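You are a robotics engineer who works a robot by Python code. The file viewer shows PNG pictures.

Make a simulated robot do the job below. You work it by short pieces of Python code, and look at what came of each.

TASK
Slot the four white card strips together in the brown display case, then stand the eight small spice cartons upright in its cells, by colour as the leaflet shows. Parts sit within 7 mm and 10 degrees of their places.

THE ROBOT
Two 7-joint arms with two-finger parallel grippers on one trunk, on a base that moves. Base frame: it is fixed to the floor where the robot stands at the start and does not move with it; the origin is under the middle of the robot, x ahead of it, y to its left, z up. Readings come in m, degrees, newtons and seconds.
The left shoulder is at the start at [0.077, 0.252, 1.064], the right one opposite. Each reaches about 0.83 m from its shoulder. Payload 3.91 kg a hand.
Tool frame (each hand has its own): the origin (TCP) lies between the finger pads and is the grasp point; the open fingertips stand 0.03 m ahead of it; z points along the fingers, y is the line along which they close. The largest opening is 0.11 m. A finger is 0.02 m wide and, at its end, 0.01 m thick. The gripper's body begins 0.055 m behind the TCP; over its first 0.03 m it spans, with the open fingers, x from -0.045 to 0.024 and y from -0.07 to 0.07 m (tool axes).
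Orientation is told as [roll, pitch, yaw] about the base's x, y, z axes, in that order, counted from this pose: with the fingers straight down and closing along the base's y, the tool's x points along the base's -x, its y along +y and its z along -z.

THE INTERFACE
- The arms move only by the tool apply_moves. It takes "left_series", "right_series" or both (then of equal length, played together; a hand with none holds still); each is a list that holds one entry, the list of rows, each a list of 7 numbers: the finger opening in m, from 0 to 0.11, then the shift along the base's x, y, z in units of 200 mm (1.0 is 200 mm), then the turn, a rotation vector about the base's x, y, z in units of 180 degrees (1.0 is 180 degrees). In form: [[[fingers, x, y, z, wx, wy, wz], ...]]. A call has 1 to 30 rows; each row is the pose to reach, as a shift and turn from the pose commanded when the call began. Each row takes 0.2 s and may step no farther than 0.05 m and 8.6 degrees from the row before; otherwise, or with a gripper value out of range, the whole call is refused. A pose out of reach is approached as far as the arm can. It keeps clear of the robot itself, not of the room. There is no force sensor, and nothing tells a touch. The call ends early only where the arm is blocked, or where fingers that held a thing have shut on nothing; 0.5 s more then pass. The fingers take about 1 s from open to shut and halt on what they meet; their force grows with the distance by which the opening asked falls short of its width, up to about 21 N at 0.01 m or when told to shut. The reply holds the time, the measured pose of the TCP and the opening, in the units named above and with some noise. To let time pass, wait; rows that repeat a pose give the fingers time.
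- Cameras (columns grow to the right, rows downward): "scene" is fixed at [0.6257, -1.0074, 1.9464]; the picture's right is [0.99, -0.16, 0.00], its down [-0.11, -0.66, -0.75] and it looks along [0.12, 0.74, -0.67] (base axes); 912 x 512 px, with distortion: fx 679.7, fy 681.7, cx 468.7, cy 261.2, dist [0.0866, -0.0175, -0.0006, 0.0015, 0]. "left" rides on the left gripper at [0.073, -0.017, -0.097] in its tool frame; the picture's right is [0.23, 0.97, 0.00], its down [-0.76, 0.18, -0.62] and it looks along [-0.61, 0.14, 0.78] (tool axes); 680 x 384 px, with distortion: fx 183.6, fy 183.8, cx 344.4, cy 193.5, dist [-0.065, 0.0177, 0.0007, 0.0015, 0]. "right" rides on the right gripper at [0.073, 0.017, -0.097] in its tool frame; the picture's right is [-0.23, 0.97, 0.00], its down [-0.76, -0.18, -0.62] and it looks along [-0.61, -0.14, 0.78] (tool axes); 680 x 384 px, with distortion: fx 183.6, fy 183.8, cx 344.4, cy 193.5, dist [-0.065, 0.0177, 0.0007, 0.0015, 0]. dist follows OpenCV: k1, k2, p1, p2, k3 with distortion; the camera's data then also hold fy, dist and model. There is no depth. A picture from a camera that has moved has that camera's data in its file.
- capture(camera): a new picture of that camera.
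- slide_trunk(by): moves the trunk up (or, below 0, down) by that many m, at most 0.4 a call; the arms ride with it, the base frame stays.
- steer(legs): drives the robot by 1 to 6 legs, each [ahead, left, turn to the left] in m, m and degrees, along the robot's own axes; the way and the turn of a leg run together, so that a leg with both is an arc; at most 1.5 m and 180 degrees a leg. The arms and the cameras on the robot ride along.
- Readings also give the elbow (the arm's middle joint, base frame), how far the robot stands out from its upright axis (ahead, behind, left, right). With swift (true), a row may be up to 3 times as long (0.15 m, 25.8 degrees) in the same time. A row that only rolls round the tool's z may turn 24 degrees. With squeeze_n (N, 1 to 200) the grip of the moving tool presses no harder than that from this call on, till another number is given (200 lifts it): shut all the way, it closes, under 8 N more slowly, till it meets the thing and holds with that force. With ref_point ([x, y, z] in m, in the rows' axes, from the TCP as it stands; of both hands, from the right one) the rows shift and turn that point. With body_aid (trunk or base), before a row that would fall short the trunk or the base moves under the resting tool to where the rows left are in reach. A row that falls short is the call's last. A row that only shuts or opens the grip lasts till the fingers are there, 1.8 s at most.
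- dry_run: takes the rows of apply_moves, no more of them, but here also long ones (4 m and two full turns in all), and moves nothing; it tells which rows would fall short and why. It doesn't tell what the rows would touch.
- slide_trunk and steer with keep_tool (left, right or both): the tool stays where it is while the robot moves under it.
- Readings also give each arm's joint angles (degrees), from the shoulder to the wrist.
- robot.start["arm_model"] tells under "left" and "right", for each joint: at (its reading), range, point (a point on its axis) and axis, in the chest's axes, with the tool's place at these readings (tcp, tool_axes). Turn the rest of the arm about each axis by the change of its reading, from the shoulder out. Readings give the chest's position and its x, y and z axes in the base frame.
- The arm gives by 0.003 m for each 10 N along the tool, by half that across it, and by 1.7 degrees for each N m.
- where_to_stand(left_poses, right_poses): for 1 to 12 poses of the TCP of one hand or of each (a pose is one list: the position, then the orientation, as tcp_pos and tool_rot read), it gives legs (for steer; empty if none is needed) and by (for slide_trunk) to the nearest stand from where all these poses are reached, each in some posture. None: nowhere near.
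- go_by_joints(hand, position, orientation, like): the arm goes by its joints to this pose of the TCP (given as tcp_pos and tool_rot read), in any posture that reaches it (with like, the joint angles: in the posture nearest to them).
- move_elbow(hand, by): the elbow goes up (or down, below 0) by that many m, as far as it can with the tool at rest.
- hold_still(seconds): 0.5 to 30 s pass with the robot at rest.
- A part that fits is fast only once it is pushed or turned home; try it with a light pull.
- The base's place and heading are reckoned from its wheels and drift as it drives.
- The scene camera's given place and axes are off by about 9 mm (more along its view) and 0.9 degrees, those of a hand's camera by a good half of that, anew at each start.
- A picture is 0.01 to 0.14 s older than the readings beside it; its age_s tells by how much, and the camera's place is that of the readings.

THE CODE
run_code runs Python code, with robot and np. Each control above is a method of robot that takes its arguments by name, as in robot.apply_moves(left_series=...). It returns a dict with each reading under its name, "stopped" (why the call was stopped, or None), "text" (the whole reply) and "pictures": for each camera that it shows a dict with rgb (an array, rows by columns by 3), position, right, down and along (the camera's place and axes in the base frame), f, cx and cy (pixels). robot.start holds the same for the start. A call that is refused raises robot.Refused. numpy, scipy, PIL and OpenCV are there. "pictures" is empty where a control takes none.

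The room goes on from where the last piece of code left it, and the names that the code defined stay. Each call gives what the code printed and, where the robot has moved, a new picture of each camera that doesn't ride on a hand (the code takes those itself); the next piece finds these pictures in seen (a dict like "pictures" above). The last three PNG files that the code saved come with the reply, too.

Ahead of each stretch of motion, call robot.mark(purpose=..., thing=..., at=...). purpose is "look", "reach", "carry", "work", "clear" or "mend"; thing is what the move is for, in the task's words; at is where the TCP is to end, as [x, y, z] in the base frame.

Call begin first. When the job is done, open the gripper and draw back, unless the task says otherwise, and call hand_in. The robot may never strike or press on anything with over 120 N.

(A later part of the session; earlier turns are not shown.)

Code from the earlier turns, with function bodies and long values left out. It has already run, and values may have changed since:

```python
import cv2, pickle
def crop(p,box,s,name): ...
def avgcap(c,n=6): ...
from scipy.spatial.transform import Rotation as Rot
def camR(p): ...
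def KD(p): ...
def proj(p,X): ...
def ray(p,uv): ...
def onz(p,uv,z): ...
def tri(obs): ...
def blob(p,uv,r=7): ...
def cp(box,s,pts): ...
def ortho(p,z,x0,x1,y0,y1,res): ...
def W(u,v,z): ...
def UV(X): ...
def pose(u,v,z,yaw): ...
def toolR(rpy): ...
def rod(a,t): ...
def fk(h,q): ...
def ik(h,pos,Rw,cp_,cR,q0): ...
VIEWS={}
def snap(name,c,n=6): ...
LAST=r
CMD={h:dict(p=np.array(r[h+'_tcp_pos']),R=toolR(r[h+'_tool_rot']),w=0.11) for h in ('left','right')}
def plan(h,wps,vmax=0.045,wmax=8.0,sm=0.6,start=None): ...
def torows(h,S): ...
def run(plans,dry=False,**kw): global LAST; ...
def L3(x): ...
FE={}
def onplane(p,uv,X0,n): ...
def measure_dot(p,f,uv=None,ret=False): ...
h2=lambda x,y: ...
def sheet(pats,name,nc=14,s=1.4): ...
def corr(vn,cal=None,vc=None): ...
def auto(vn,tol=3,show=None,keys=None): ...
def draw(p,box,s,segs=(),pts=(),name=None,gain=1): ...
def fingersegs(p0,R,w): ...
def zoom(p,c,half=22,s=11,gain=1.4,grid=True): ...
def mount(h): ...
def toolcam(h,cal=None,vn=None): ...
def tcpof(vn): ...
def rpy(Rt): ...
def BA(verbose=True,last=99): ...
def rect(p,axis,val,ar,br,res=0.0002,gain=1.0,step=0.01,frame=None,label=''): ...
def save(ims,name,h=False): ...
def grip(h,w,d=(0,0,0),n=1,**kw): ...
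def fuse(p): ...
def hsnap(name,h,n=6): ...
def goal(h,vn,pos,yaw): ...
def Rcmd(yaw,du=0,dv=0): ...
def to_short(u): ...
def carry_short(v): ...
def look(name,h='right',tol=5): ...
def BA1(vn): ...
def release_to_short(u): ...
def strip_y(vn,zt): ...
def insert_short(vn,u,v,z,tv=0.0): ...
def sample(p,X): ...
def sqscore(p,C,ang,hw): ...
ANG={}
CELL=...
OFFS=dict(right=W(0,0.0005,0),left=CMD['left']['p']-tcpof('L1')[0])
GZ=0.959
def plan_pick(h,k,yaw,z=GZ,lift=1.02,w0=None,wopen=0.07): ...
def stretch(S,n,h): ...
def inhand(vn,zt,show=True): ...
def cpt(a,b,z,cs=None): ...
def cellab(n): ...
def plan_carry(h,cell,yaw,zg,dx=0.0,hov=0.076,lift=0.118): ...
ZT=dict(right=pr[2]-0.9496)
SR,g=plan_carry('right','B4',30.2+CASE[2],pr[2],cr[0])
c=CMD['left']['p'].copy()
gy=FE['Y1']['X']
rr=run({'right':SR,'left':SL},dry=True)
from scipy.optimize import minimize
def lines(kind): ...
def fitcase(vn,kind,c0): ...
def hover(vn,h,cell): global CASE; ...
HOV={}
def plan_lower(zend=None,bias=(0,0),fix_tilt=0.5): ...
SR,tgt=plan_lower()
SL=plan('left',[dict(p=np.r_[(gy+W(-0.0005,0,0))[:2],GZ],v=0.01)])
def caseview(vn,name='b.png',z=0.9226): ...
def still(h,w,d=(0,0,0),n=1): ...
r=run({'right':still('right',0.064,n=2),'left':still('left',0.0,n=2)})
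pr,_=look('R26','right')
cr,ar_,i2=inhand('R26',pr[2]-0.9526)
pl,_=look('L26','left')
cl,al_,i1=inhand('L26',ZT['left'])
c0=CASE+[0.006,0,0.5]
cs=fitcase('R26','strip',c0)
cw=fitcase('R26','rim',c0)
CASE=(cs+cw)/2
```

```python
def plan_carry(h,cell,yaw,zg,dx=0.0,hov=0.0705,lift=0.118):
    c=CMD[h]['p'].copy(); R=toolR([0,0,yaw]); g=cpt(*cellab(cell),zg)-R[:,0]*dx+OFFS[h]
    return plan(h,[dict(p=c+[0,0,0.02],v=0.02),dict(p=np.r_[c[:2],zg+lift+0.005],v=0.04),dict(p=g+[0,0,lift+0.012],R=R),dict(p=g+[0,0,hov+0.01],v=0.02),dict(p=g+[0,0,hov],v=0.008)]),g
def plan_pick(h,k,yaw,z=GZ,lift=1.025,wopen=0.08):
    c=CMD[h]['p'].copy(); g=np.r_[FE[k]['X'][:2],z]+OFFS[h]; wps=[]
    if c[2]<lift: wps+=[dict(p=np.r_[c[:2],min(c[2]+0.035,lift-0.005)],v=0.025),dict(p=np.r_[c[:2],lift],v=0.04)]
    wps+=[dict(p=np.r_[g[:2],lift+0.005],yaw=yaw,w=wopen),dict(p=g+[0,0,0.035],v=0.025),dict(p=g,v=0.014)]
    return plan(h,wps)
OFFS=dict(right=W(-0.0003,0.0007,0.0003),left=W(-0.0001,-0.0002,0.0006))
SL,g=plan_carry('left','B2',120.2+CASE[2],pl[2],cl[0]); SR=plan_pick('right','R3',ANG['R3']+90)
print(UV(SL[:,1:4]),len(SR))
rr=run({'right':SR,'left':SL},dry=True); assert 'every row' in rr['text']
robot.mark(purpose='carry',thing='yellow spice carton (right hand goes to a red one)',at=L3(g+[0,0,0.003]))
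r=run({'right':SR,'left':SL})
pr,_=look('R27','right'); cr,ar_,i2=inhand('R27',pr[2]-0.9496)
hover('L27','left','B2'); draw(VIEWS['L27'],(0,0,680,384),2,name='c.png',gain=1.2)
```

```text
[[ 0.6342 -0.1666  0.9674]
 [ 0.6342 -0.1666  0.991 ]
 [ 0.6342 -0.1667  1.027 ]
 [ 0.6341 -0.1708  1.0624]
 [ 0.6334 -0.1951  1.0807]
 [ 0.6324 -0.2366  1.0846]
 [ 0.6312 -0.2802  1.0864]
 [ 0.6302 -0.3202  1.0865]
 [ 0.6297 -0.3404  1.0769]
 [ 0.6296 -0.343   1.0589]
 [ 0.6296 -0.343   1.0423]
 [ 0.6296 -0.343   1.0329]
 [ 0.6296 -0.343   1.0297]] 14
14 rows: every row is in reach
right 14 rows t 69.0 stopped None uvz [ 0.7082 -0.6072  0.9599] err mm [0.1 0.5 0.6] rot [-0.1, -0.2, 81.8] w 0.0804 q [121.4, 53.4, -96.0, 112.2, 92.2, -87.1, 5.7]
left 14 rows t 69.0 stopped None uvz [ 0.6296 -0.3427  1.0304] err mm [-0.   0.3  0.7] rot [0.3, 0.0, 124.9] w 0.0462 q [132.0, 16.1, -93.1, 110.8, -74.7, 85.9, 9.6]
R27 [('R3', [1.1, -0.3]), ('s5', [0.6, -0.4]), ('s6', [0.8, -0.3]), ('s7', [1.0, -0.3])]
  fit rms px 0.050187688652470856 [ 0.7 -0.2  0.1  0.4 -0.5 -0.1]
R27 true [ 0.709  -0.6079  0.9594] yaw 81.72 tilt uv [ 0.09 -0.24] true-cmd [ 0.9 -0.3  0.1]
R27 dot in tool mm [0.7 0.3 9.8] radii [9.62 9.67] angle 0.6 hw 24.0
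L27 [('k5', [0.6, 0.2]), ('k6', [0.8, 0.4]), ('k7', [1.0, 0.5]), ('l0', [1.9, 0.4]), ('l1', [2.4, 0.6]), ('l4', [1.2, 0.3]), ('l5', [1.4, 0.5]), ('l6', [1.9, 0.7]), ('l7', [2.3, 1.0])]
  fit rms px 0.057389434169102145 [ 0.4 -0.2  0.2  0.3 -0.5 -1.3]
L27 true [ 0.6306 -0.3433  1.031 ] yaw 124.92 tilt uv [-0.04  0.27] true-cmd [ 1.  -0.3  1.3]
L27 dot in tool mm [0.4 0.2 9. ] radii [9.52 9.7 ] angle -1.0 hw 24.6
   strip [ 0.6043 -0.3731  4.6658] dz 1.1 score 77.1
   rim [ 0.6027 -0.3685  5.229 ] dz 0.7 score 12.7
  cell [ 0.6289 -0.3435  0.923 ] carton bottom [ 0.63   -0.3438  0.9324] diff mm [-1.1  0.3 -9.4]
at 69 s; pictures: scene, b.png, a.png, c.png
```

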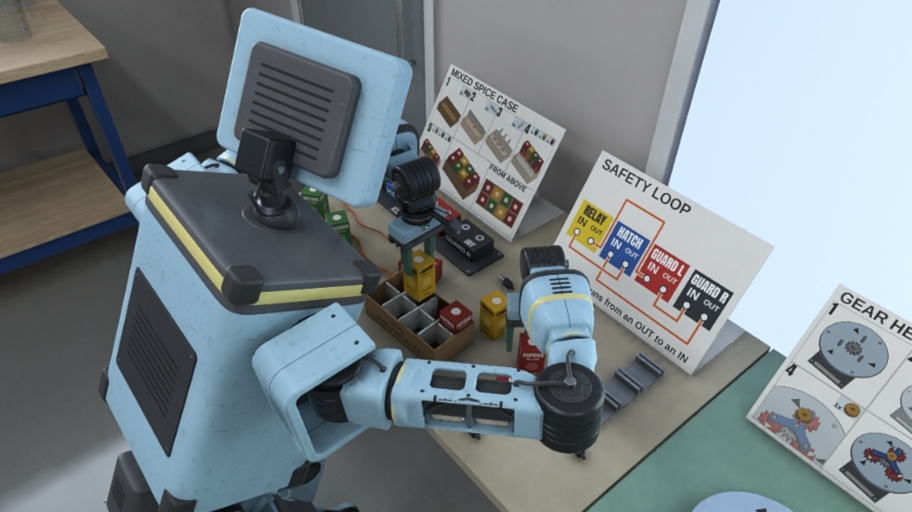

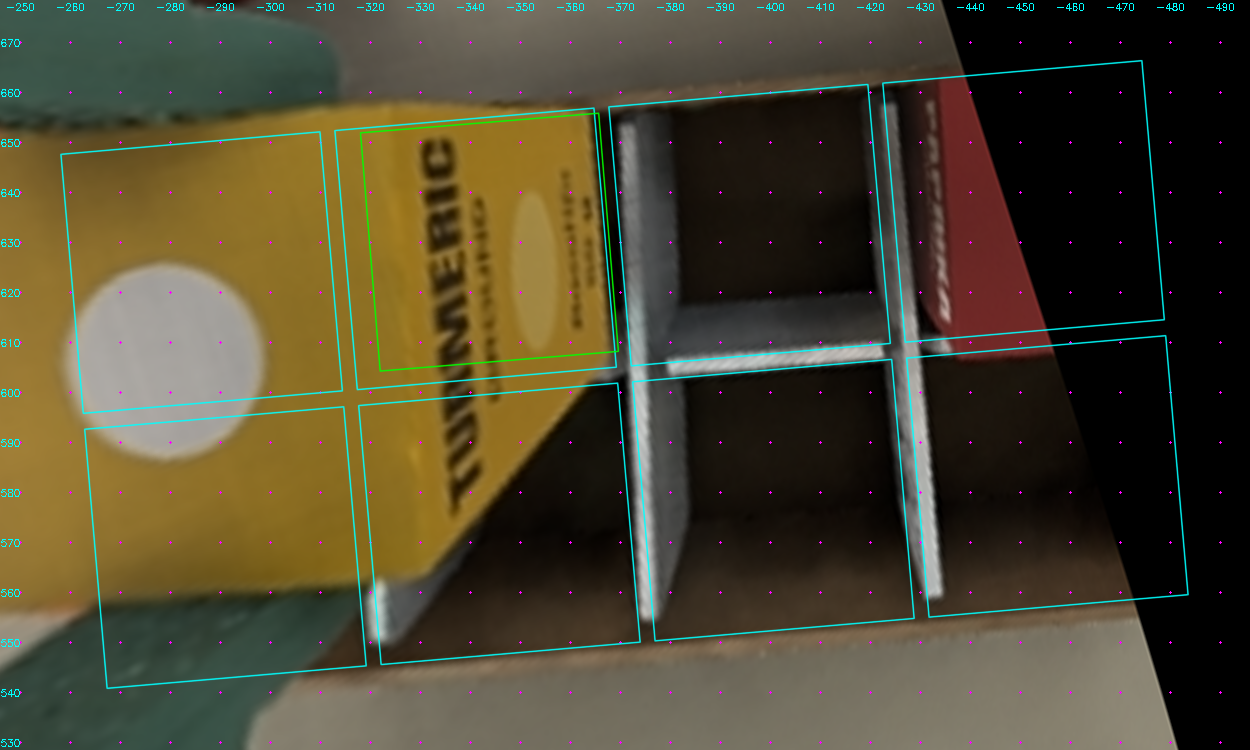

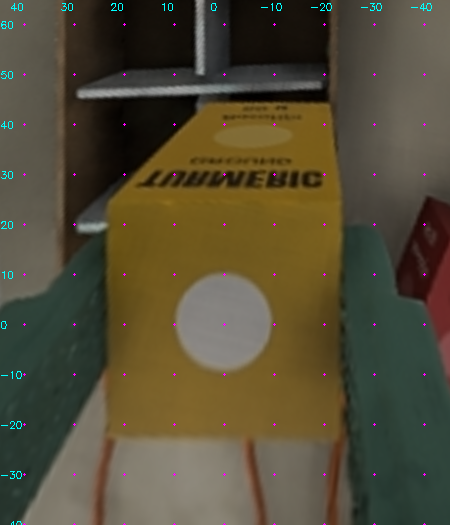

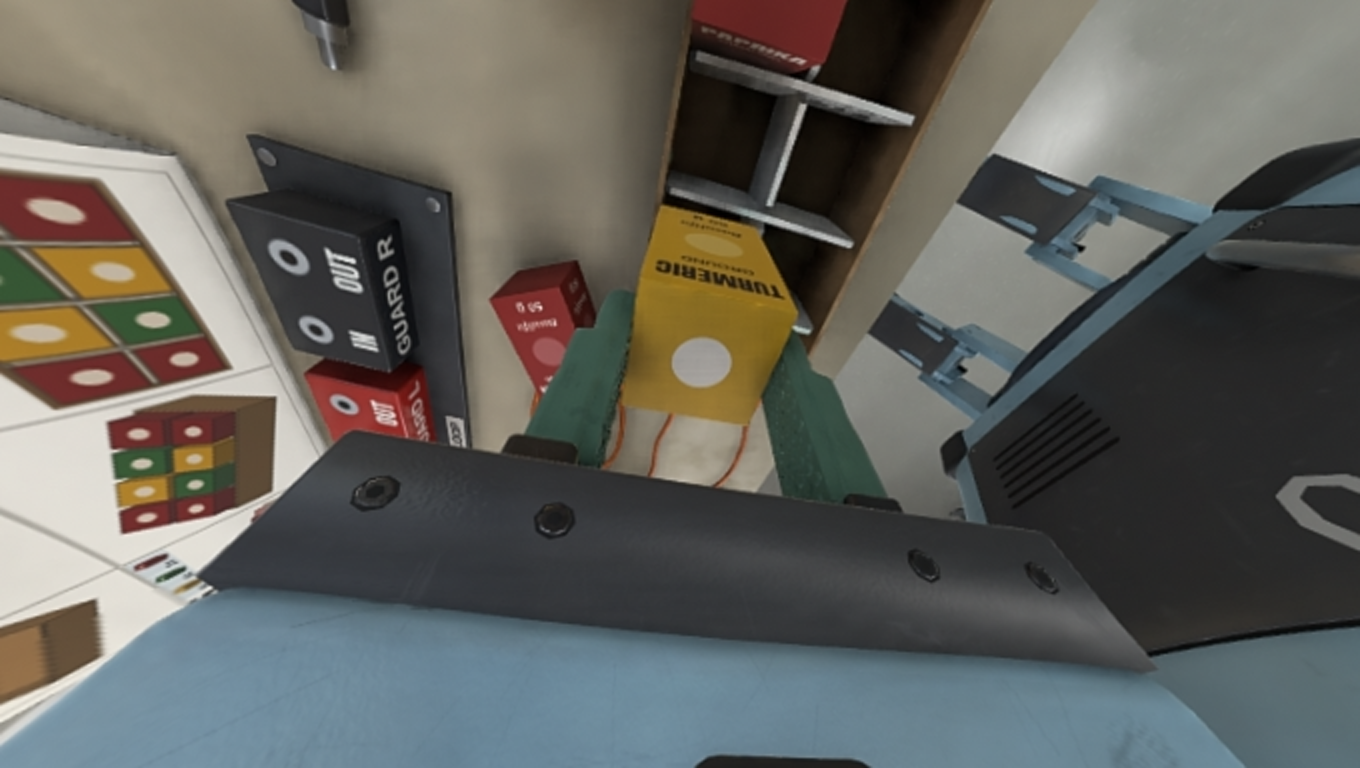

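```python
from scipy.optimize import linprog
CASE=np.array([0.6042,-0.3730,4.75])
# each wall: (kind, position, span); WALL holds (offset mm, slope deg) in the case frame
WDEF=dict(back=('a',0.0551,[(-0.106,0.106)],0.9232),front=('a',-0.0551,[(-0.106,0.106)],0.9232),long=('a',0.,[(b,b+0.04) for b in(-0.1025,-0.0475,0.0075,0.0625)],0.9222),
 w0=('b',0.1101,[(-0.051,0.051)],0.9232),w1=('b',0.055,[(-0.046,0.046)],0.9222),w2=('b',0.,[(-0.046,0.046)],0.9222),w3=('b',-0.055,[(-0.046,0.046)],0.9222),w4=('b',-0.1101,[(-0.051,0.051)],0.9232))
WALL={k:np.zeros(2) for k in WDEF}
def wallpts(k,t,off=0.,w=None):
    kind,pos,_,_=WDEF[k]; w=WALL[k] if w is None else w; n=pos+w[0]*0.001+np.radians(w[1])*t+off; t=t+0*n
    return (n,t) if kind=='a' else (t,n)
OF6=np.array([-0.003,-0.0021,-0.0008,0.0008,0.0021,0.003])[:,None]
def wallscore(p,k,cs,dz=0.,w=None):
    t=np.concatenate([np.arange(a,b,0.002) for a,b in WDEF[k][2]]); A,B=wallpts(k,t[None],OF6,w)
    I=np.log(sample(p,cpt(A,B,WDEF[k][3]+dz*0.001,cs)).mean(-1)+8); m=(I[2]+I[3])/2
    return np.sum(np.sqrt(np.clip(m-(I[0]+I[1])/2,0,None)*np.clip(m-(I[4]+I[5])/2,0,None)))
def nm(f,x0,st=0.5): return minimize(f,x0,method='Nelder-Mead',options=dict(initial_simplex=x0+np.vstack([np.zeros(len(x0)),np.eye(len(x0))*st]),xatol=0.03,fatol=1e-2))
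def fitwalls(vn,rng=3,rimonly=False):
    global CASE
    p=corr(vn); c0=CASE.copy(); ks=['back','front','w0','w4'] if rimonly else list(WDEF)
    f=lambda x:-sum(wallscore(p,k,c0+x[:3]*[.001,.001,1],x[3]) for k in ks)+1.0*x[3]**2+3*x[2]**2
    b=min((f(np.array([a,b,0,0.])),a,b) for a in np.arange(-rng,rng+.1,1) for b in np.arange(-rng,rng+.1,1))
    s=nm(f,np.array([b[1],b[2],0,0.])); CASE=c0+s.x[:3]*[.001,.001,1]; dz=s.x[3]; out=[]
    for k in ['long','w1','w2','w3']:
        w0=WALL[k].copy(); g=lambda w:-wallscore(p,k,CASE,dz,w)+1.5*(w[0]-w0[0])**2+0.3*(w[1]-w0[1])**2
        s2=nm(g,w0)
        if -s2.fun>9: WALL[k]=s2.x
        out.append('%s %s(%.0f)'%(k,WALL[k].round(1),-s2.fun))
    print('  case',CASE,'dz %.1f'%dz,*out)
def bestpose(cell):
    ca,cb=cellab(cell); i=int(cell[1]); hw=0.024; A=[];B=[]
    for k,s in ((('back' if cell[0]=='B' else 'long'),1),(('long' if cell[0]=='B' else 'front'),-1)):
        for e in(-1,1):
            lim=wallpts(k,np.array(cb+e*hw))[0]-s*0.0015; A.append([s,0,-s*e*hw,1]); B.append(s*(lim-ca-s*hw))
    for k,s in (('w%d'%(i-1),1),('w%d'%i,-1)):
        for e in(-1,1):
            lim=wallpts(k,np.array(ca+e*hw))[1]-s*0.0015; A.append([0,s,s*e*hw,1]); B.append(s*(lim-cb-s*hw))
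    A=np.array(A)[:,:3];B=np.array(B)*1000; x=minimize(lambda x:np.sum(np.exp(-1.5*(B-A@(x*[1,1,17.45])))),np.zeros(3)).x
    print('  best offset',x.round(2),'min clearance %.1f'%(B-A@(x*[1,1,17.45])).min())
    return cpt(ca+x[0]*.001,cb+x[1]*.001,0.923),30.2+CASE[2]+x[2]
def overlay(vn,foot=None,name='b.png'):
    u,v,_=UV(cpt(0,0,0)); ar=(v-0.125,v+0.125); br=(u-0.07,u+0.07); res=0.0002
    im=rect(corr(vn),'z',0.9226,ar,br,res,1.35).copy(); a_=np.arange(ar[0],ar[1],res)[-1]; b_=np.arange(br[0],br[1],res)[-1]
    px=lambda X:np.round(np.c_[(a_-UV(X)[:,1])/res,(b_-UV(X)[:,0])/res]*16).astype(np.int32)
    for k in WDEF:
        t=np.array([WDEF[k][2][0][0],WDEF[k][2][-1][1]])
        for o in(-0.0017,0.0017): cv2.polylines(im,[px(cpt(*wallpts(k,t,o),0.923))],False,(0,255,255),1,cv2.LINE_AA,4)
    if foot is not None: cv2.polylines(im,[px(foot)],True,(0,255,0),1,cv2.LINE_AA,4)
    save([im],name)
SQ=np.array([(1,1),(1,-1),(-1,-1),(-1,1)])
def hover(vn,h,cell,new=True):
    p,R=look(vn,h) if new else tcpof(vn); c,a,im1=inhand(vn,ZT[h]); fitwalls(vn); T,yaw=bestpose(cell)
    bot=p+R@(c+[0,0,0.0896]); print('  cell',UV(T),'yaw %.1f'%yaw,'carton bottom',UV(bot),'diff mm',(UV(T-bot)*1000).round(1))
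    overlay(vn,bot+SQ@R[:,:2].T*0.0239); HOV.update(vn=vn,h=h,T=T,c=c,cell=cell,yaw=yaw,bot=bot)
def plan_lower(zend=None,bias=(0,0)):
    vn,h,T=HOV['vn'],HOV['h'],HOV['T']; p,R=tcpof(vn); y=rpy(R)[2]; yaw=HOV['yaw']; yaw+=90*round((y-yaw)/90)
    z=0.9496+ZT[h]+0.003 if zend is None else zend; c=CMD[h]['p']
    d=T+W(*bias,0)-HOV['bot']+0.3*(p-c+OFFS[h]); gp=np.r_[(c+d)[:2],z-0.5*(p-c)[2]]; gR=rod([0,0,1],np.radians(yaw-y))@CMD[h]['R']
    print('  shift',(UV(d)*1000).round(1)[:2],'turn %.1f'%(yaw-y))
    return plan(h,[dict(p=np.r_[gp[:2],c[2]-0.002],R=gR,v=0.004,t=0.8),dict(p=np.r_[gp[:2],c[2]-0.014],v=0.006),dict(p=gp+[0,0,0.005],v=0.016),dict(p=gp,v=0.005)]),np.r_[(p+d)[:2],z]
fitwalls('R26',rimonly=True); overlay('R26',name='a.png')
hover('L27','left','B2',new=False)
```

```text
case [ 0.6042 -0.3736  5.0949] dz 0.0 long [0.4 0.5](57) w1 [ 0.3 -1.9](31) w2 [ 0.6 -2.6](32) w3 [0.7 0.4](50)
L27 dot in tool mm [0.4 0.2 9. ] radii [9.52 9.7 ] angle -1.0 hw 24.6
  case [ 0.6036 -0.3741  5.0739] dz 0.2 long [0.7 0.4](21) w1 [ 0.3 -1.9](3) w2 [ 0.6 -2.7](37) w3 [0.7 0.4](36)
  best offset [ 0.33 -0.54 -0.94] min clearance 1.3
  cell [ 0.629  -0.3448  0.923 ] yaw 34.3 carton bottom [ 0.63   -0.3438  0.9324] diff mm [-1.  -1.  -9.4]
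at 69 s; pictures: a.png, b.png
```

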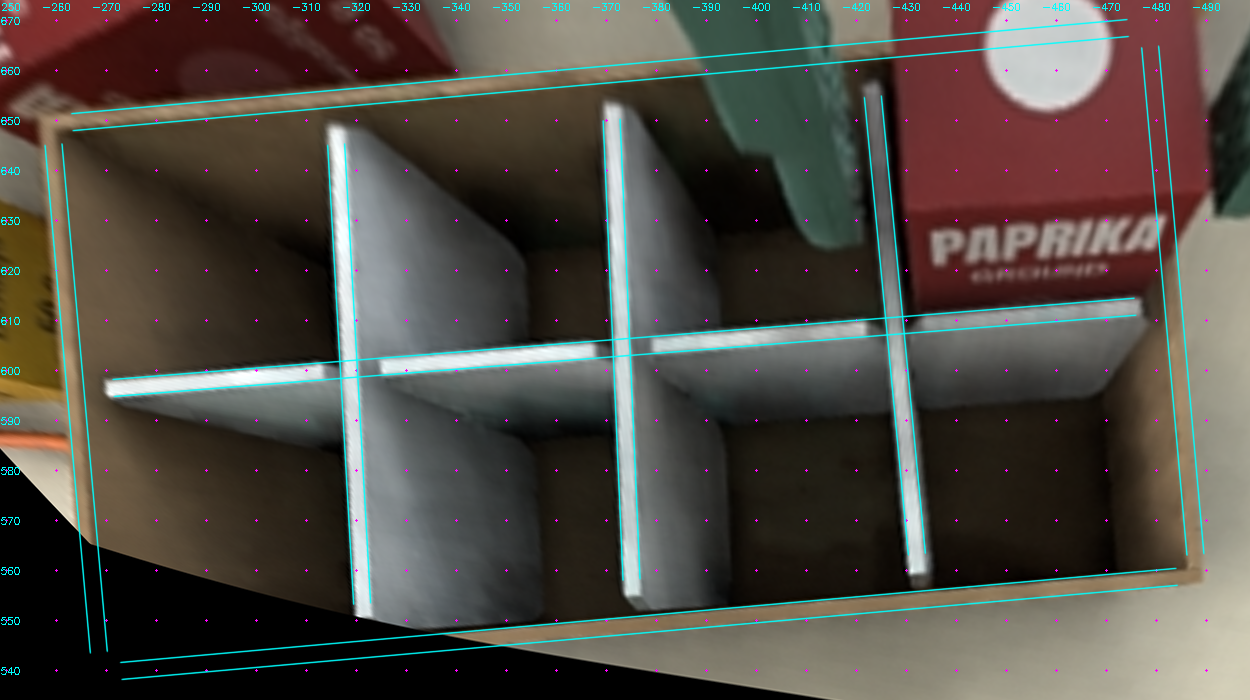

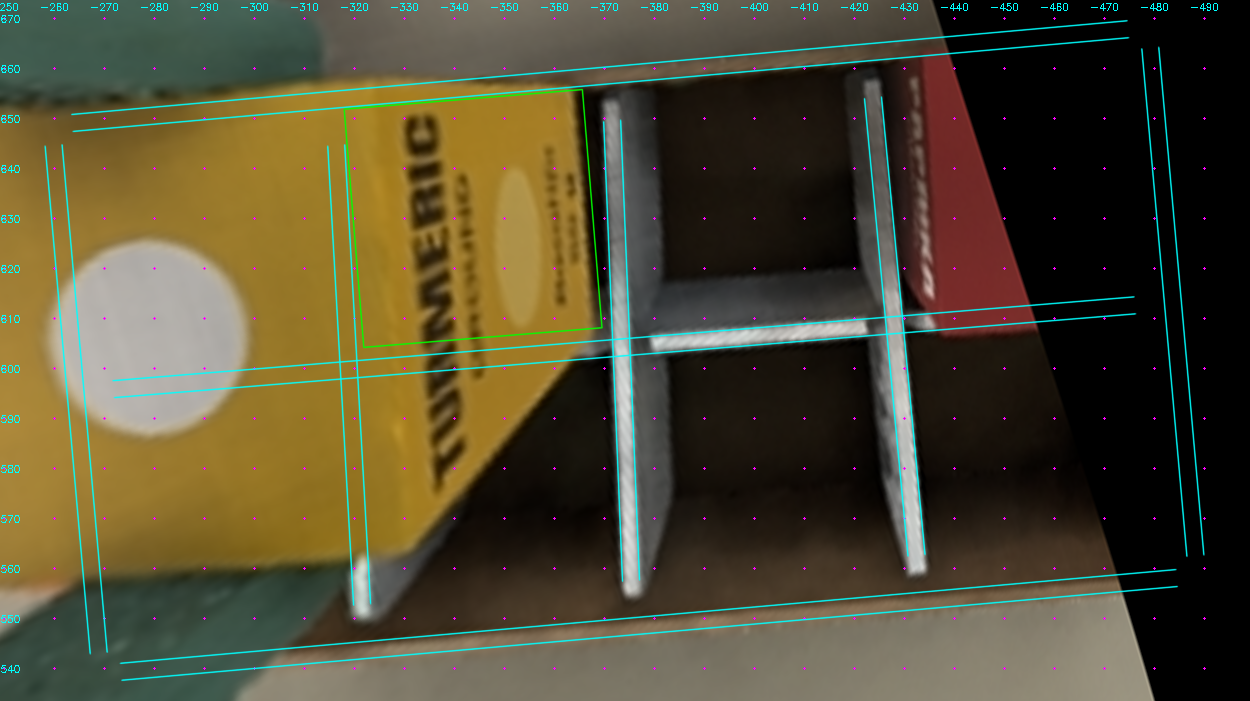

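```python
SL,tgt=plan_lower(bias=(-0.0003,0))
robot.mark(purpose='carry',thing='yellow spice carton into the second back cell',at=L3(tgt))
r=run({'left':SL})
pl,_=look('L28','left'); cl,al_,i1=inhand('L28',ZT['left']); print(UV(tgt))
fitwalls('L28'); overlay('L28')
```

```text
shift [-1.  -1.1] turn -0.6
left 9 rows t 71.1 stopped None uvz [ 0.6298 -0.3442  0.9612] err mm [ 1.2 -0.1  0.3] rot [0.1, -0.1, 124.4] w 0.0462 q [125.7, 15.2, -98.5, 112.2, -83.2, 81.1, 11.3]
L28 [('k5', [-0.8, 0.3]), ('k6', [-0.9, 0.3]), ('k7', [-0.7, 0.2]), ('l4', [-1.4, 0.3])]
  fit rms px 0.07874459290862677 [-0.1 -0.3 -0.  -1.3 -0.3  0.8]
L28 true [ 0.63   -0.3448  0.9619] yaw 124.48 tilt uv [0.02 0.17] true-cmd [ 1.4 -0.7  0.9]
L28 dot in tool mm [0.4 0.2 9. ] radii [9.52 9.69] angle -0.6 hw 24.2
[ 0.6296 -0.3444  0.9616]
  case [ 0.604  -0.374   4.9826] dz -1.2 long [0.8 0.5](30) w1 [ 0.3 -1.9](0) w2 [ 0.4 -2.9](22) w3 [0.8 0.4](35)
at 71 s; pictures: scene, b.png
```

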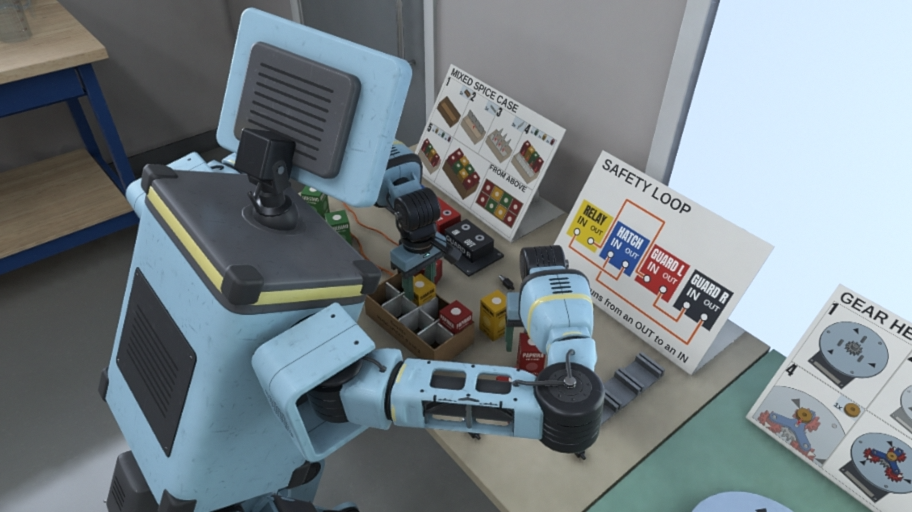

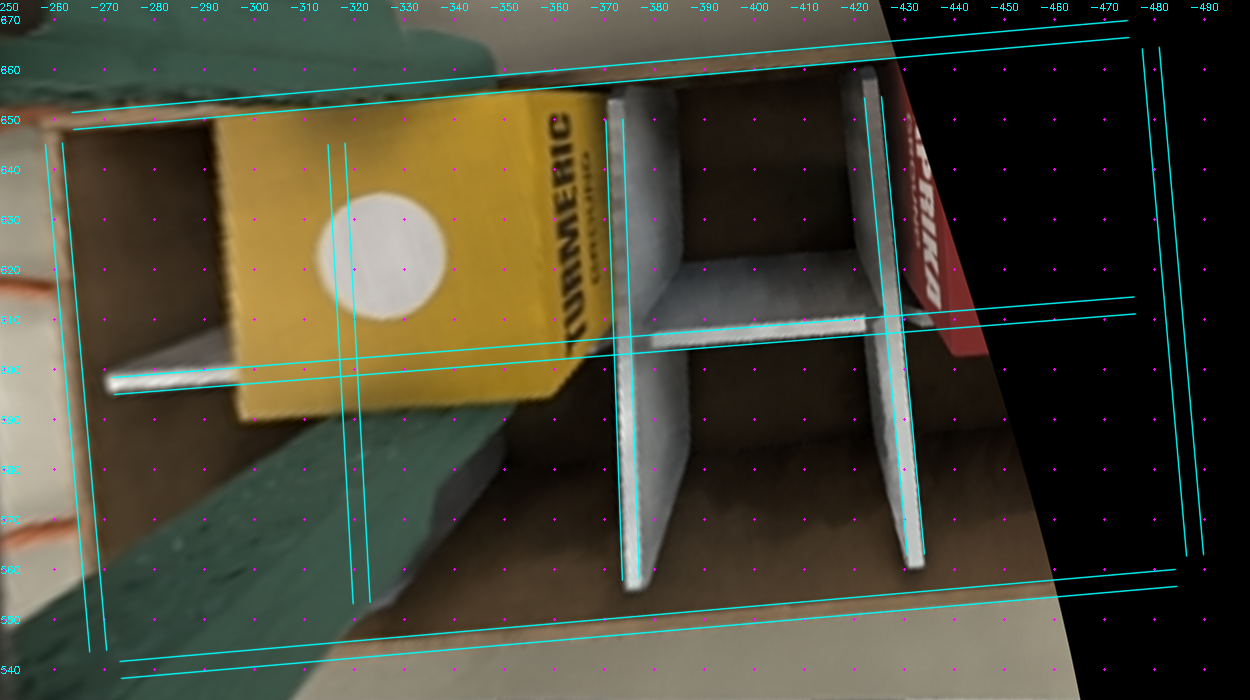

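```python
def release(h,thing,w=0.062):
    robot.mark(purpose='clear',thing=thing,at=L3(CMD[h]['p']+[0,0,0.06])); return grip(h,w,n=1)
def go(plans):
    rr=run(plans,dry=True); assert 'every row' in rr['text']; r=run(plans); assert not r['stopped']; return r
def close_on(h,k,n1,n2):
    p,_=look(n1,h); c,a,i1=inhand(n1,p[2]-0.9496); save([i1],'a.png'); assert np.hypot(*c[:2])<0.003
    d=UV(CMD[h]['R'][:,1]*c[1]); r=grip(h,0.0,(d[0],d[1],0),n=2); assert 0.043<r[h+'_width']<0.05
    FE[k]['gone']=True
    p,_=look(n2,h); ZT[h]=p[2]-0.9496; c,a,i2=inhand(n2,ZT[h]); save([i1,i2],'a.png',True); return p,c
release('left','yellow spice carton')
robot.mark(purpose='reach',thing='green spice carton',at=L3(np.r_[FE['G2']['X'][:2],GZ]))
go({'left':plan_pick('left','G2',ANG['G2']+90)})
pl,cl=close_on('left','G2','L29','L30')
SL,g=plan_carry('left','B3',120.2+CASE[2]-0.4,pl[2],cl[0])
robot.mark(purpose='carry',thing='green spice carton',at=L3(g+[0,0,0.003]))
go({'left':SL})
hover('L31','left','B3')
```

```text
left 1 rows t 71.7 stopped None uvz [ 0.6297 -0.3449  0.9597] err mm [ 1.1 -0.8 -1.2] rot [0.2, -0.1, 124.4] w 0.0626 q [125.5, 15.2, -98.7, 112.2, -83.4, 81.0, 11.4]
15 rows: every row is in reach
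left 15 rows t 75.1 stopped None uvz [ 0.6156 -0.0417  0.9597] err mm [-0.5 -1.   0.1] rot [0.0, 0.0, 99.3] w 0.0802 q [122.2, 72.9, -96.7, 133.7, -89.0, 88.2, -48.7]
L29 [('G2', [0.2, -0.1]), ('k3', [-0.9, 0.2]), ('k4', [-1.1, 0.2])]
  fit rms px 0.16781766335155773 [ 0.1  0.3 -0.2 -1.2  0.7 -0.1]
L29 true [ 0.6156 -0.0419  0.9596] yaw 99.39 tilt uv [-0.06  0.05] true-cmd [-0.5 -1.2  0. ]
L29 dot in tool mm [-1.4  0.  10. ] radii [9.69 9.7 ] angle -0.4 hw 24.0
left 2 rows t 76.1 stopped None uvz [ 0.6155 -0.0418  0.9597] err mm [-0.6 -1.1  0.1] rot [-0.1, 0.0, 99.3] w 0.0465 q [122.2, 72.9, -96.7, 133.8, -89.1, 88.2, -48.7]
L30 [('k3', [-1.0, 0.3]), ('k4', [-1.4, 0.3])]
  fit rms px 0.09046180849937173 [-0.4 -0.3 -0.2 -0.9  0.2  0.5]
L30 true [ 0.6148 -0.0423  0.9596] yaw 99.42 tilt uv [-0.07 -0.05] true-cmd [-1.3 -1.6 -0. ]
L30 dot in tool mm [-1.8  0.1 10. ] radii [9.56 9.77] angle 0.0 hw 24.0
17 rows: every row is in reach
left 17 rows t 79.8 stopped None uvz [ 0.6348 -0.4006  1.0299] err mm [ 0.8  0.4 -0.8] rot [-0.1, 0.0, 124.5] w 0.0465 q [134.4, 5.8, -96.0, 100.9, -72.5, 82.8, 8.6]
L31 [('k6', [0.3, -0.0]), ('k7', [0.4, -0.1]), ('l0', [0.6, -0.2]), ('l1', [0.8, -0.1]), ('l2', [1.1, -0.1]), ('l3', [1.5, 0.1]), ('l4', [0.3, -0.2]), ('l5', [0.5, -0.1]), ('l6', [0.7, -0.0]), ('l7', [0.8, 0.1])]
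  fit rms px 0.057956309998897726 [ 0.1 -0.4  0.6  0.1 -0.5  0.1]
L31 true [ 0.6358 -0.4015  1.0302] yaw 124.55 tilt uv [-0.01 -0.1 ] true-cmd [ 1.9 -0.5 -0.5]
L31 dot in tool mm [-1.9  0.1 10. ] radii [9.56 9.77] angle -0.8 hw 23.8
  case [ 0.6039 -0.3741  4.8001] dz -0.3 long [0.8 0.7](9) w1 [ 0.3 -1.9](1) w2 [ 0.4 -2.9](2) w3 [0.8 0.5](23)
  best offset [ 0.14 -0.1  -0.92] min clearance 0.2
  cell [ 0.6338 -0.3993  0.923 ] yaw 34.1 carton bottom [ 0.6357 -0.3996  0.9306] diff mm [-1.9  0.4 -7.6]
at 80 s; pictures: scene, a.png, b.png
```

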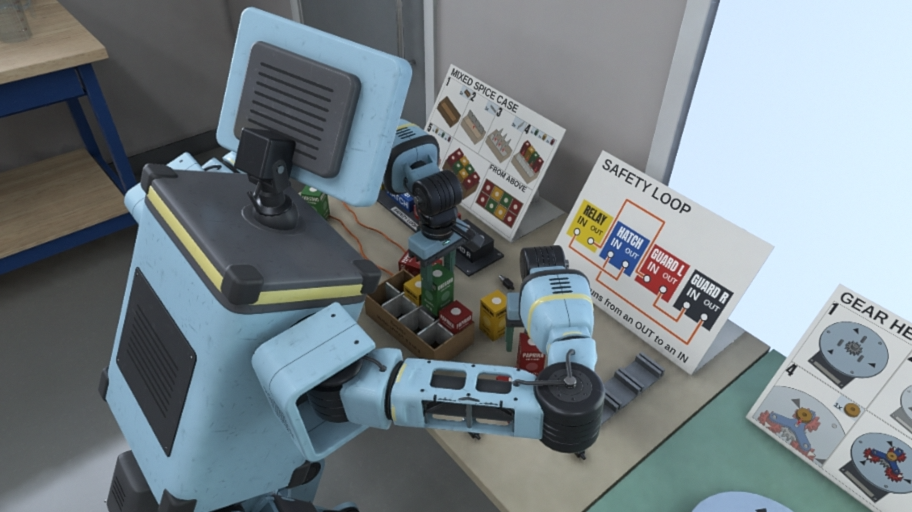

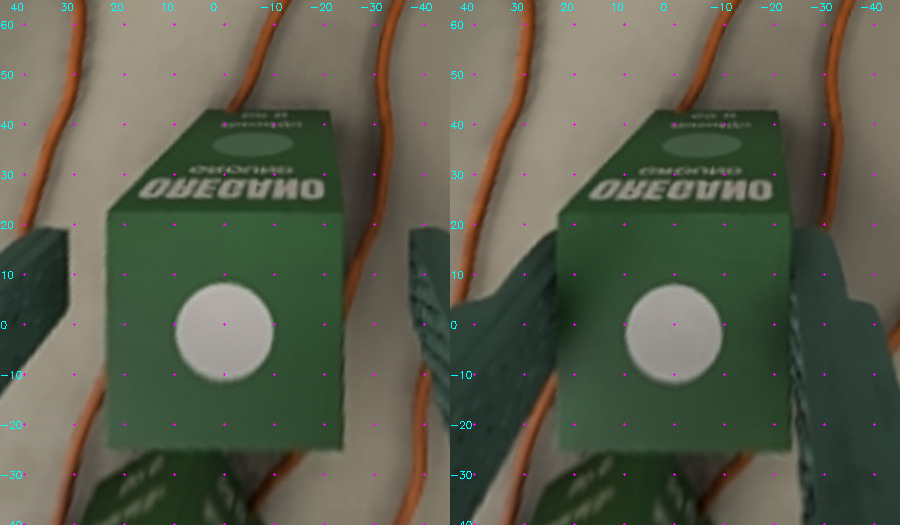

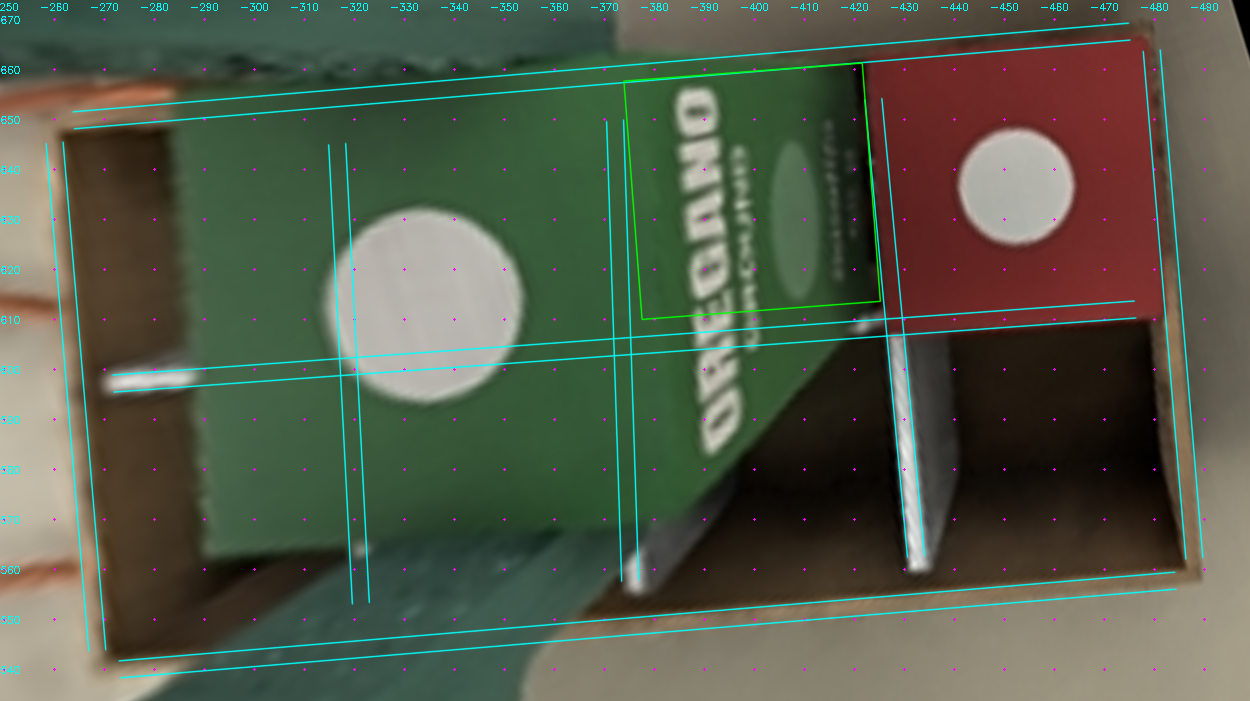

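```python
S31=snap('S31','scene',10)
save([rect(corr(v),'z',0.9222,(-0.445,-0.305),(0.54,0.62),0.0002,1.5,0.005) for v in ('L28','L31','S31')],'a.png')
```

```text
at 80 s; pictures: a.png
```

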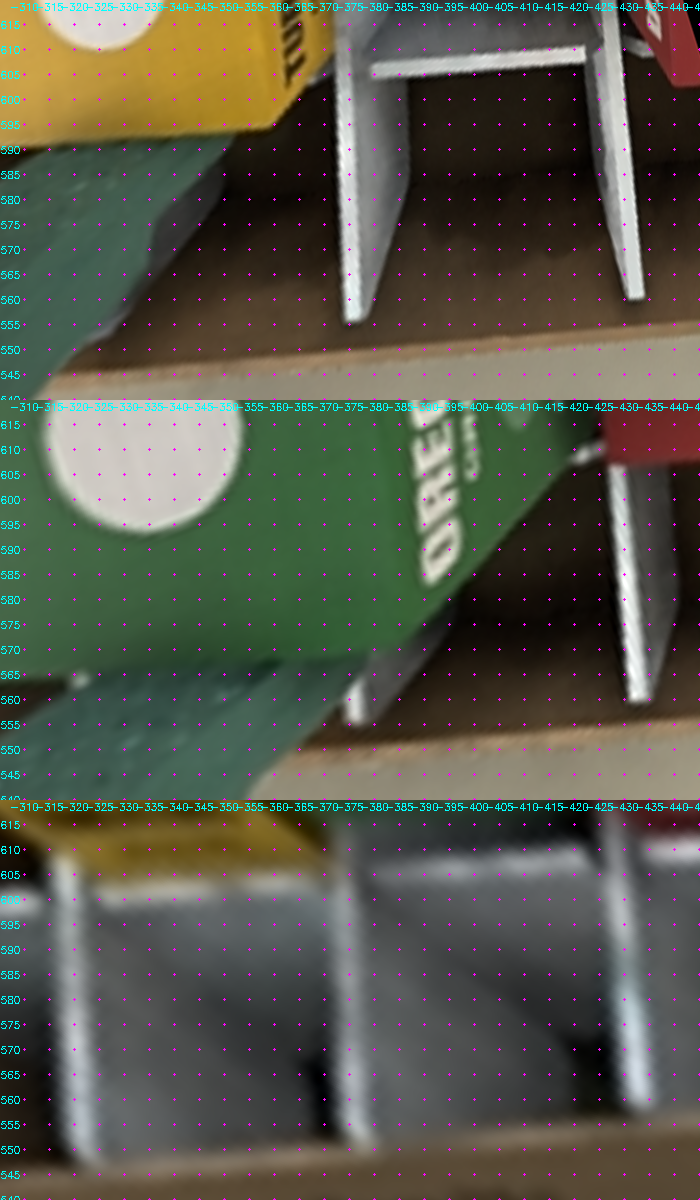

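```python
def plan_lower_tilt(sgn,bias=(0,0),dend=0.0599,prof=None):
    """sgn=+1: the front (-u) bottom edge leads; -1: the back edge leads"""
    vn,h,T=HOV['vn'],HOV['h'],HOV['T']; p,R=tcpof(vn); c=CMD[h]['p']; bot=HOV['bot']
    y=HOV.get('cy',rpy(R)[2]); yaw=HOV['yaw']; eu=np.array([np.cos(np.radians(yaw)),np.sin(np.radians(yaw)),0]); ev=np.cross([0,0,1],eu); yaw+=90*round((y-yaw)/90)
    T=T+W(*bias,0)+0.3*(p-c+OFFS[h]); d0=(0.9225-bot[2])*1000; rows=[]
    prof=prof or [(0.7*d0,2,.5),(0.35*d0,4.5,.9),(0,6,1),(3,6,1),(6,6,1),(10,5,1),(15,3,1),(22,1,1),(32,0,1),(dend*1000-15,0,1),(dend*1000-5,0,1),(dend*1000,0,1)]
    for d,th,f in prof:
        t=np.radians(th); d/=1000
        B=np.r_[(T+sgn*eu*max(d,0)*np.tan(t)/2)[:2],0.9225-d+0.0239*np.sin(t)]; B[:2]=bot[:2]+f*(B[:2]-bot[:2])
        dR=rod(ev,-sgn*t)@rod([0,0,1],np.radians(f*(yaw-y)))
        P=B+dR@(p-bot); rows.append(np.r_[CMD[h]['w'],c+(P-p)+[0,0,0.5*f*(p-c)[2]],Rot.from_matrix(dR).as_rotvec(degrees=True)])
    return np.array(rows),P
SL,tgt=plan_lower_tilt(1,bias=(-0.0004,-0.0004)); print(np.c_[UV(SL[:,1:4]),UV(SL[:,4:])])
robot.mark(purpose='carry',thing='green spice carton into the third back cell',at=L3(tgt))
r=go({'left':SL})
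pl,_=look('L32','left'); cl,al_,i1=inhand('L32',ZT['left']); print(UV(tgt))
fitwalls('L32'); overlay('L32')
```

```text
[[ 0.6296 -0.4014  1.0289  0.1394 -1.9951 -0.2378]
 [ 0.6246 -0.4018  1.0268  0.3211 -4.4885 -0.428 ]
 [ 0.6218 -0.402   1.0243  0.4306 -5.9845 -0.4753]
 [ 0.6219 -0.402   1.0213  0.4306 -5.9845 -0.4753]
 [ 0.6221 -0.4019  1.0183  0.4306 -5.9845 -0.4753]
 [ 0.6239 -0.4018  1.014   0.3588 -4.9871 -0.4754]
 [ 0.6274 -0.4016  1.0084  0.2153 -2.9923 -0.4756]
 [ 0.6306 -0.4014  1.0007  0.0718 -0.9974 -0.4757]
 [ 0.6322 -0.4013  0.9903  0.      0.     -0.4757]
 [ 0.6322 -0.4013  0.9774  0.      0.     -0.4757]
 [ 0.6322 -0.4013  0.9674  0.      0.     -0.4757]
 [ 0.6322 -0.4013  0.9624  0.      0.     -0.4757]]
12 rows: every row is in reach
left 12 rows t 82.7 stopped None uvz [ 0.633  -0.4016  0.9633] err mm [ 0.8 -0.4  0.9] rot [-0.2, -0.1, 124.3] w 0.0465 q [129.7, 4.7, -102.1, 103.0, -79.0, 76.6, 10.9]
L32 [('k6', [-0.9, -0.0]), ('k7', [-0.9, -0.1]), ('l4', [-1.1, -0.0]), ('l5', [-1.1, 0.0]), ('l6', [-1.4, -0.0])]
  fit rms px 0.06170256424754965 [-0.5 -0.3 -0.1 -0.3 -0.2  0.5]
L32 true [ 0.6331 -0.4016  0.9631] yaw 124.36 tilt uv [ 0.05 -0.23] true-cmd [ 0.9 -0.4  0.6]
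L32 dot in tool mm [-1.9  0.1 10. ] radii [9.57 9.79] angle 0.2 hw 24.2
[ 0.6341 -0.4018  0.9622]
  case [ 0.6009 -0.3748  4.9337] dz -0.1 long [0.8 0.7](1) w1 [ 0.3 -1.9](9) w2 [ 0.4 -2.9](0) w3 [0.7 0.5](21)
at 83 s; pictures: scene, b.png
```

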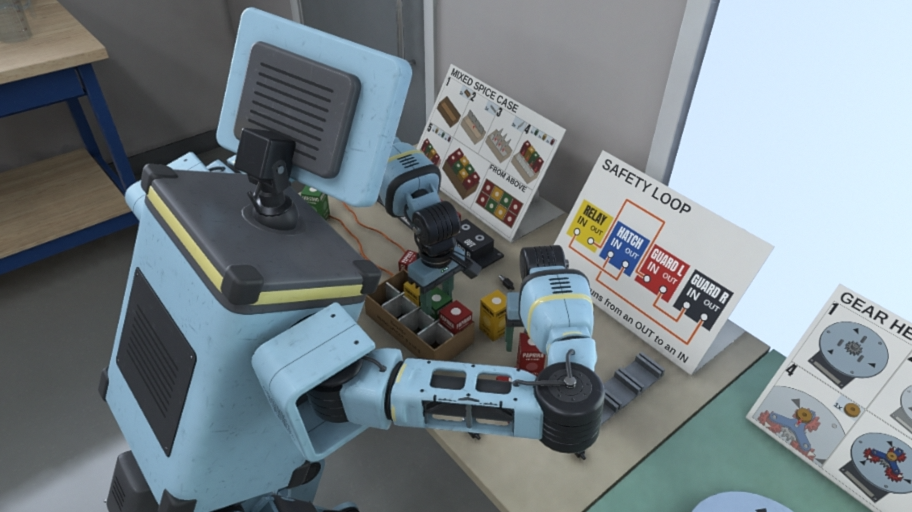

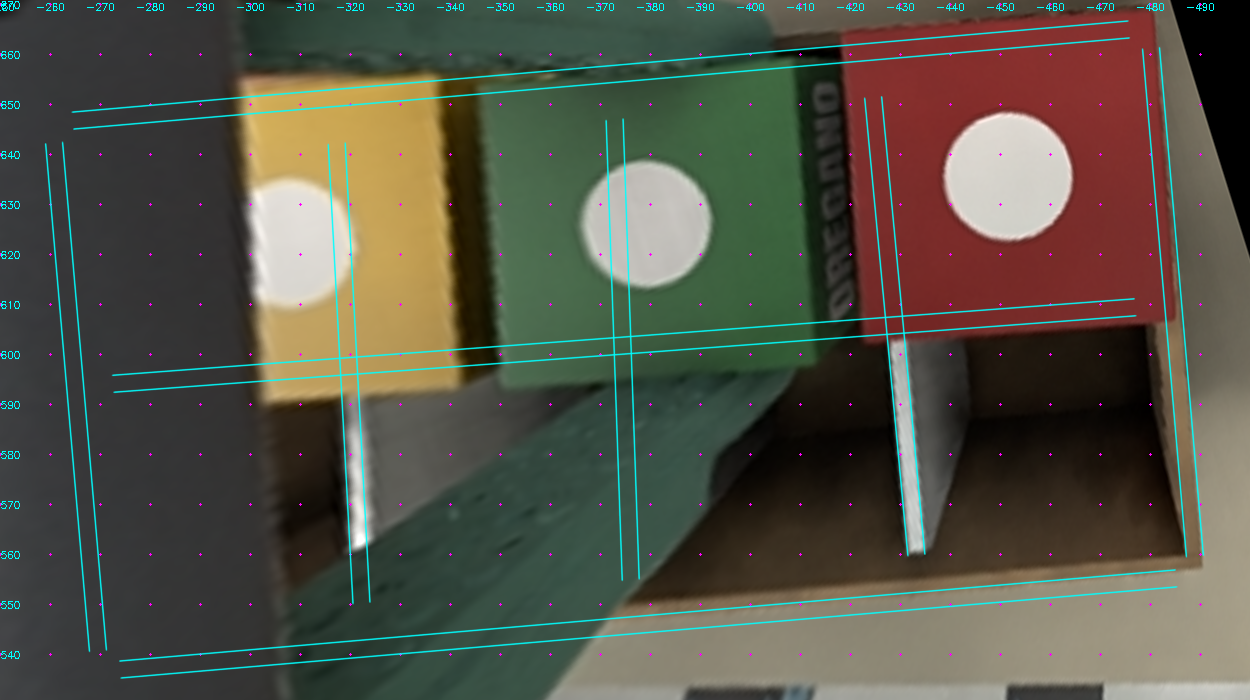

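```python
CASE=np.array([0.6037,-0.3744,4.95])
def lyscore(p,x,z=0.9074):
    C=W(x[0]/1000,x[1]/1000,z); a=np.radians(x[2]); d=W(np.cos(a),np.sin(a),0); n=np.cross(d,[0,0,1]); s=0
    for nn,e,hw,hl in ((d,n,x[3]/1000,0.021),(-d,n,x[3]/1000,0.021),(n,d,x[4]/1000,0.04),(-n,d,x[4]/1000,0.04)):
        B=C+nn*hw+np.linspace(-hl,hl,40)[:,None]*e; s+=np.sqrt(np.linalg.norm(sample(p,B+nn*0.0005)-sample(p,B-nn*0.0005),axis=1)).sum()
    return -s
for vn in ['L22','L24','S31']:
    p=corr(vn); s=nm(lambda x:lyscore(p,x),np.array([705.4,-246.3,117.1,44.3,23.7])); print(vn,s.x)
save([rect(corr(v),'z',0.9074,(-0.33,-0.17),(0.62,0.76),0.0003,1.2) for v in ('L22','L24','S31')],'b.png',True)
def rec_poses(alpha,LY):
    a=np.radians(LY[2]); d=W(np.cos(a),np.sin(a),0); k=np.cross([0,0,1],d); C=W(LY[0]/1000,LY[1]/1000,0.8835)
    Rp=rod(k,np.radians(alpha))@toolR([0,0,30.2+LY[2]]); tip=C+d*(0.0446-0.019)+[0,0,-0.004]; Pp=tip-Rp[:,2]*0.03
    dR=rod([0,0,1],np.radians(90+CASE[2]-0.4-LY[2]))@rod(k,-np.pi/2); Cn=cpt(*cellab('B1'),0.8626+0.0446)
    return Pp,Rp,Cn+dR@(Pp-C),dR@Rp
LY=[705.4,-246.3,117.1]
cpos=np.array(LAST['chest position']); cR=np.array(LAST['chest axes']).T; q0=np.array(LAST['left_joint angles'])
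for al in (50,55,60):
    Pp,Rp,Pq,Rq=rec_poses(al,LY)
    for P_,R_ in ((Pp,Rp),(Pq+[0,0,0.12],Rq),(Pq,Rq)):
        q,e,m=ik('left',P_,R_,cpos,cR,q0); print(al,UV(P_),q.round(0),round(e,1),round(m),UV(cR@fk('left',q)[2]+cpos))
    seq=[(CMD['left']['p']+[0,0,0.07],CMD['left']['R']),(Pp+[0,0,0.1],Rp),(Pp,Rp),(Pp+[0,0,0.1],Rp),(Pq+[0,0,0.12],Rq),(Pq,Rq),(Pq+[0,0,0.06],Rq)]
    run({'left':np.array([np.r_[0.06,P_,Rot.from_matrix(R_@CMD['left']['R'].T).as_rotvec(degrees=True)] for P_,R_ in seq])},dry=True)
```

```text
L22 [ 705.108  -246.0678  116.7069   44.8078   24.0596]
L24 [ 705.3565 -246.0714  116.7166   44.9334   23.8528]
S31 [ 704.538  -246.0595  115.1257   44.4017   23.3918]
50 [ 0.6833 -0.2031  0.8988] [ 117.   62. -117.  129. -124.   21.   22.] 0.0 15 [0.4968 0.1868 1.1353]
50 [ 0.6253 -0.3051  1.0758] [ 153.   -4. -115.   96.  -53.  104.   -2.] 0.0 11 [ 0.5806 -0.1458  1.3366]
50 [ 0.6253 -0.3051  0.9558] [ 140.   -7. -121.   97.  -62.   96.    5.] 0.0 16 [ 0.6161 -0.1645  1.2628]
7 rows: every row is in reach
55 [ 0.6825 -0.2016  0.8967] [ 114.   64. -117.  129. -132.   15.   26.] 0.0 15 [0.4876 0.1923 1.1269]
55 [ 0.6251 -0.303   1.0774] [ 153.   -0. -112.   99.  -54.  102.   -1.] 0.0 13 [ 0.5837 -0.1254  1.3369]
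55 [ 0.6251 -0.303   0.9574] [ 140.   -4. -119.  101.  -64.   92.    6.] 0.0 19 [ 0.6182 -0.1451  1.2678]
7 rows: every row is in reach
60 [ 0.6819 -0.2004  0.8945] [ 105.   66. -109.  128. -134.   11.   23.] 0.0 16 [0.4723 0.1989 1.1044]
60 [ 0.625  -0.3008  1.0788] [ 152.    4. -110.  101.  -55.   99.    0.] 0.0 16 [ 0.5867 -0.1045  1.3352]
60 [ 0.625  -0.3008  0.9588] [ 140.    0. -118.  104.  -66.   89.    7.] 0.0 23 [ 0.62   -0.1245  1.2705]
7 rows: every row is in reach
at 83 s; pictures: scene, b.png
```

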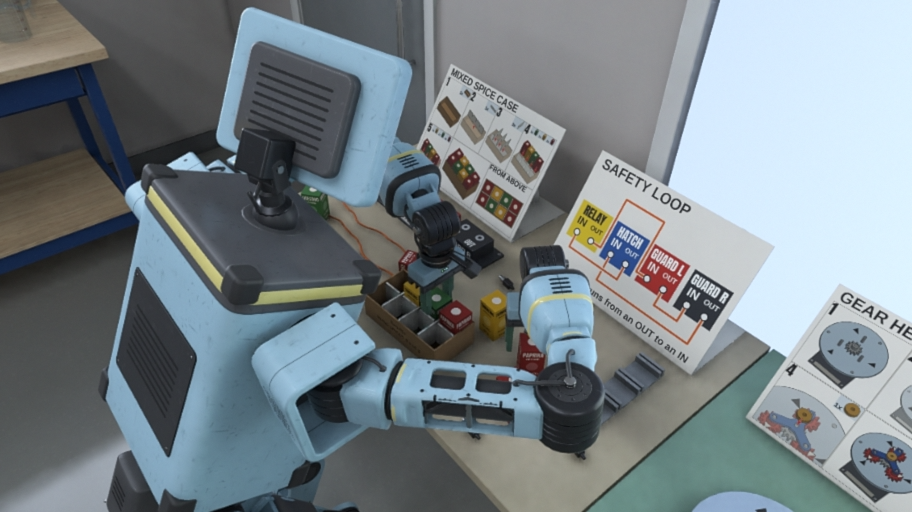

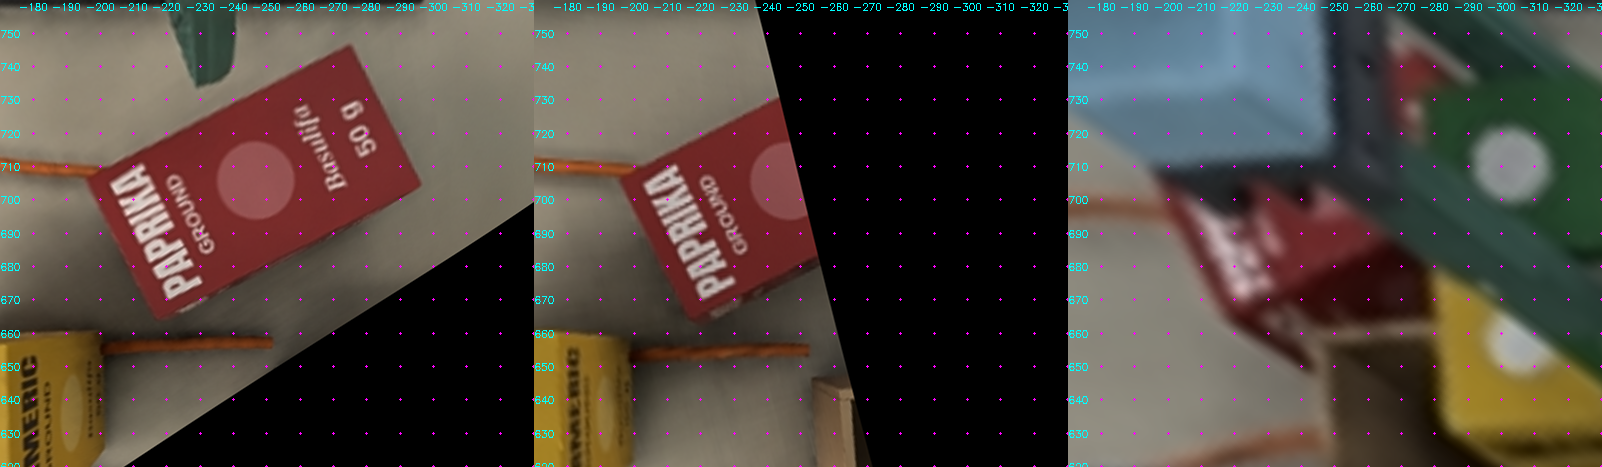

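```python
def toolview(sv,vn,y,name=None):
    p0,R=tcpof(vn); c=dict(corr(sv)); c['position']=R.T@(c['position']-p0); c['right'],c['down'],c['along']=camR(c)@R
    return rect(c,'v',y,(-0.1,0.14),(-0.26,0.05),0.0005,1.5,0.02,frame=1)
save([toolview('S10','R10',0.017),toolview('S31','L31',-0.017),toolview('S2','R2',0.017)],'a.png',True)
```

```text
at 83 s; pictures: a.png
```

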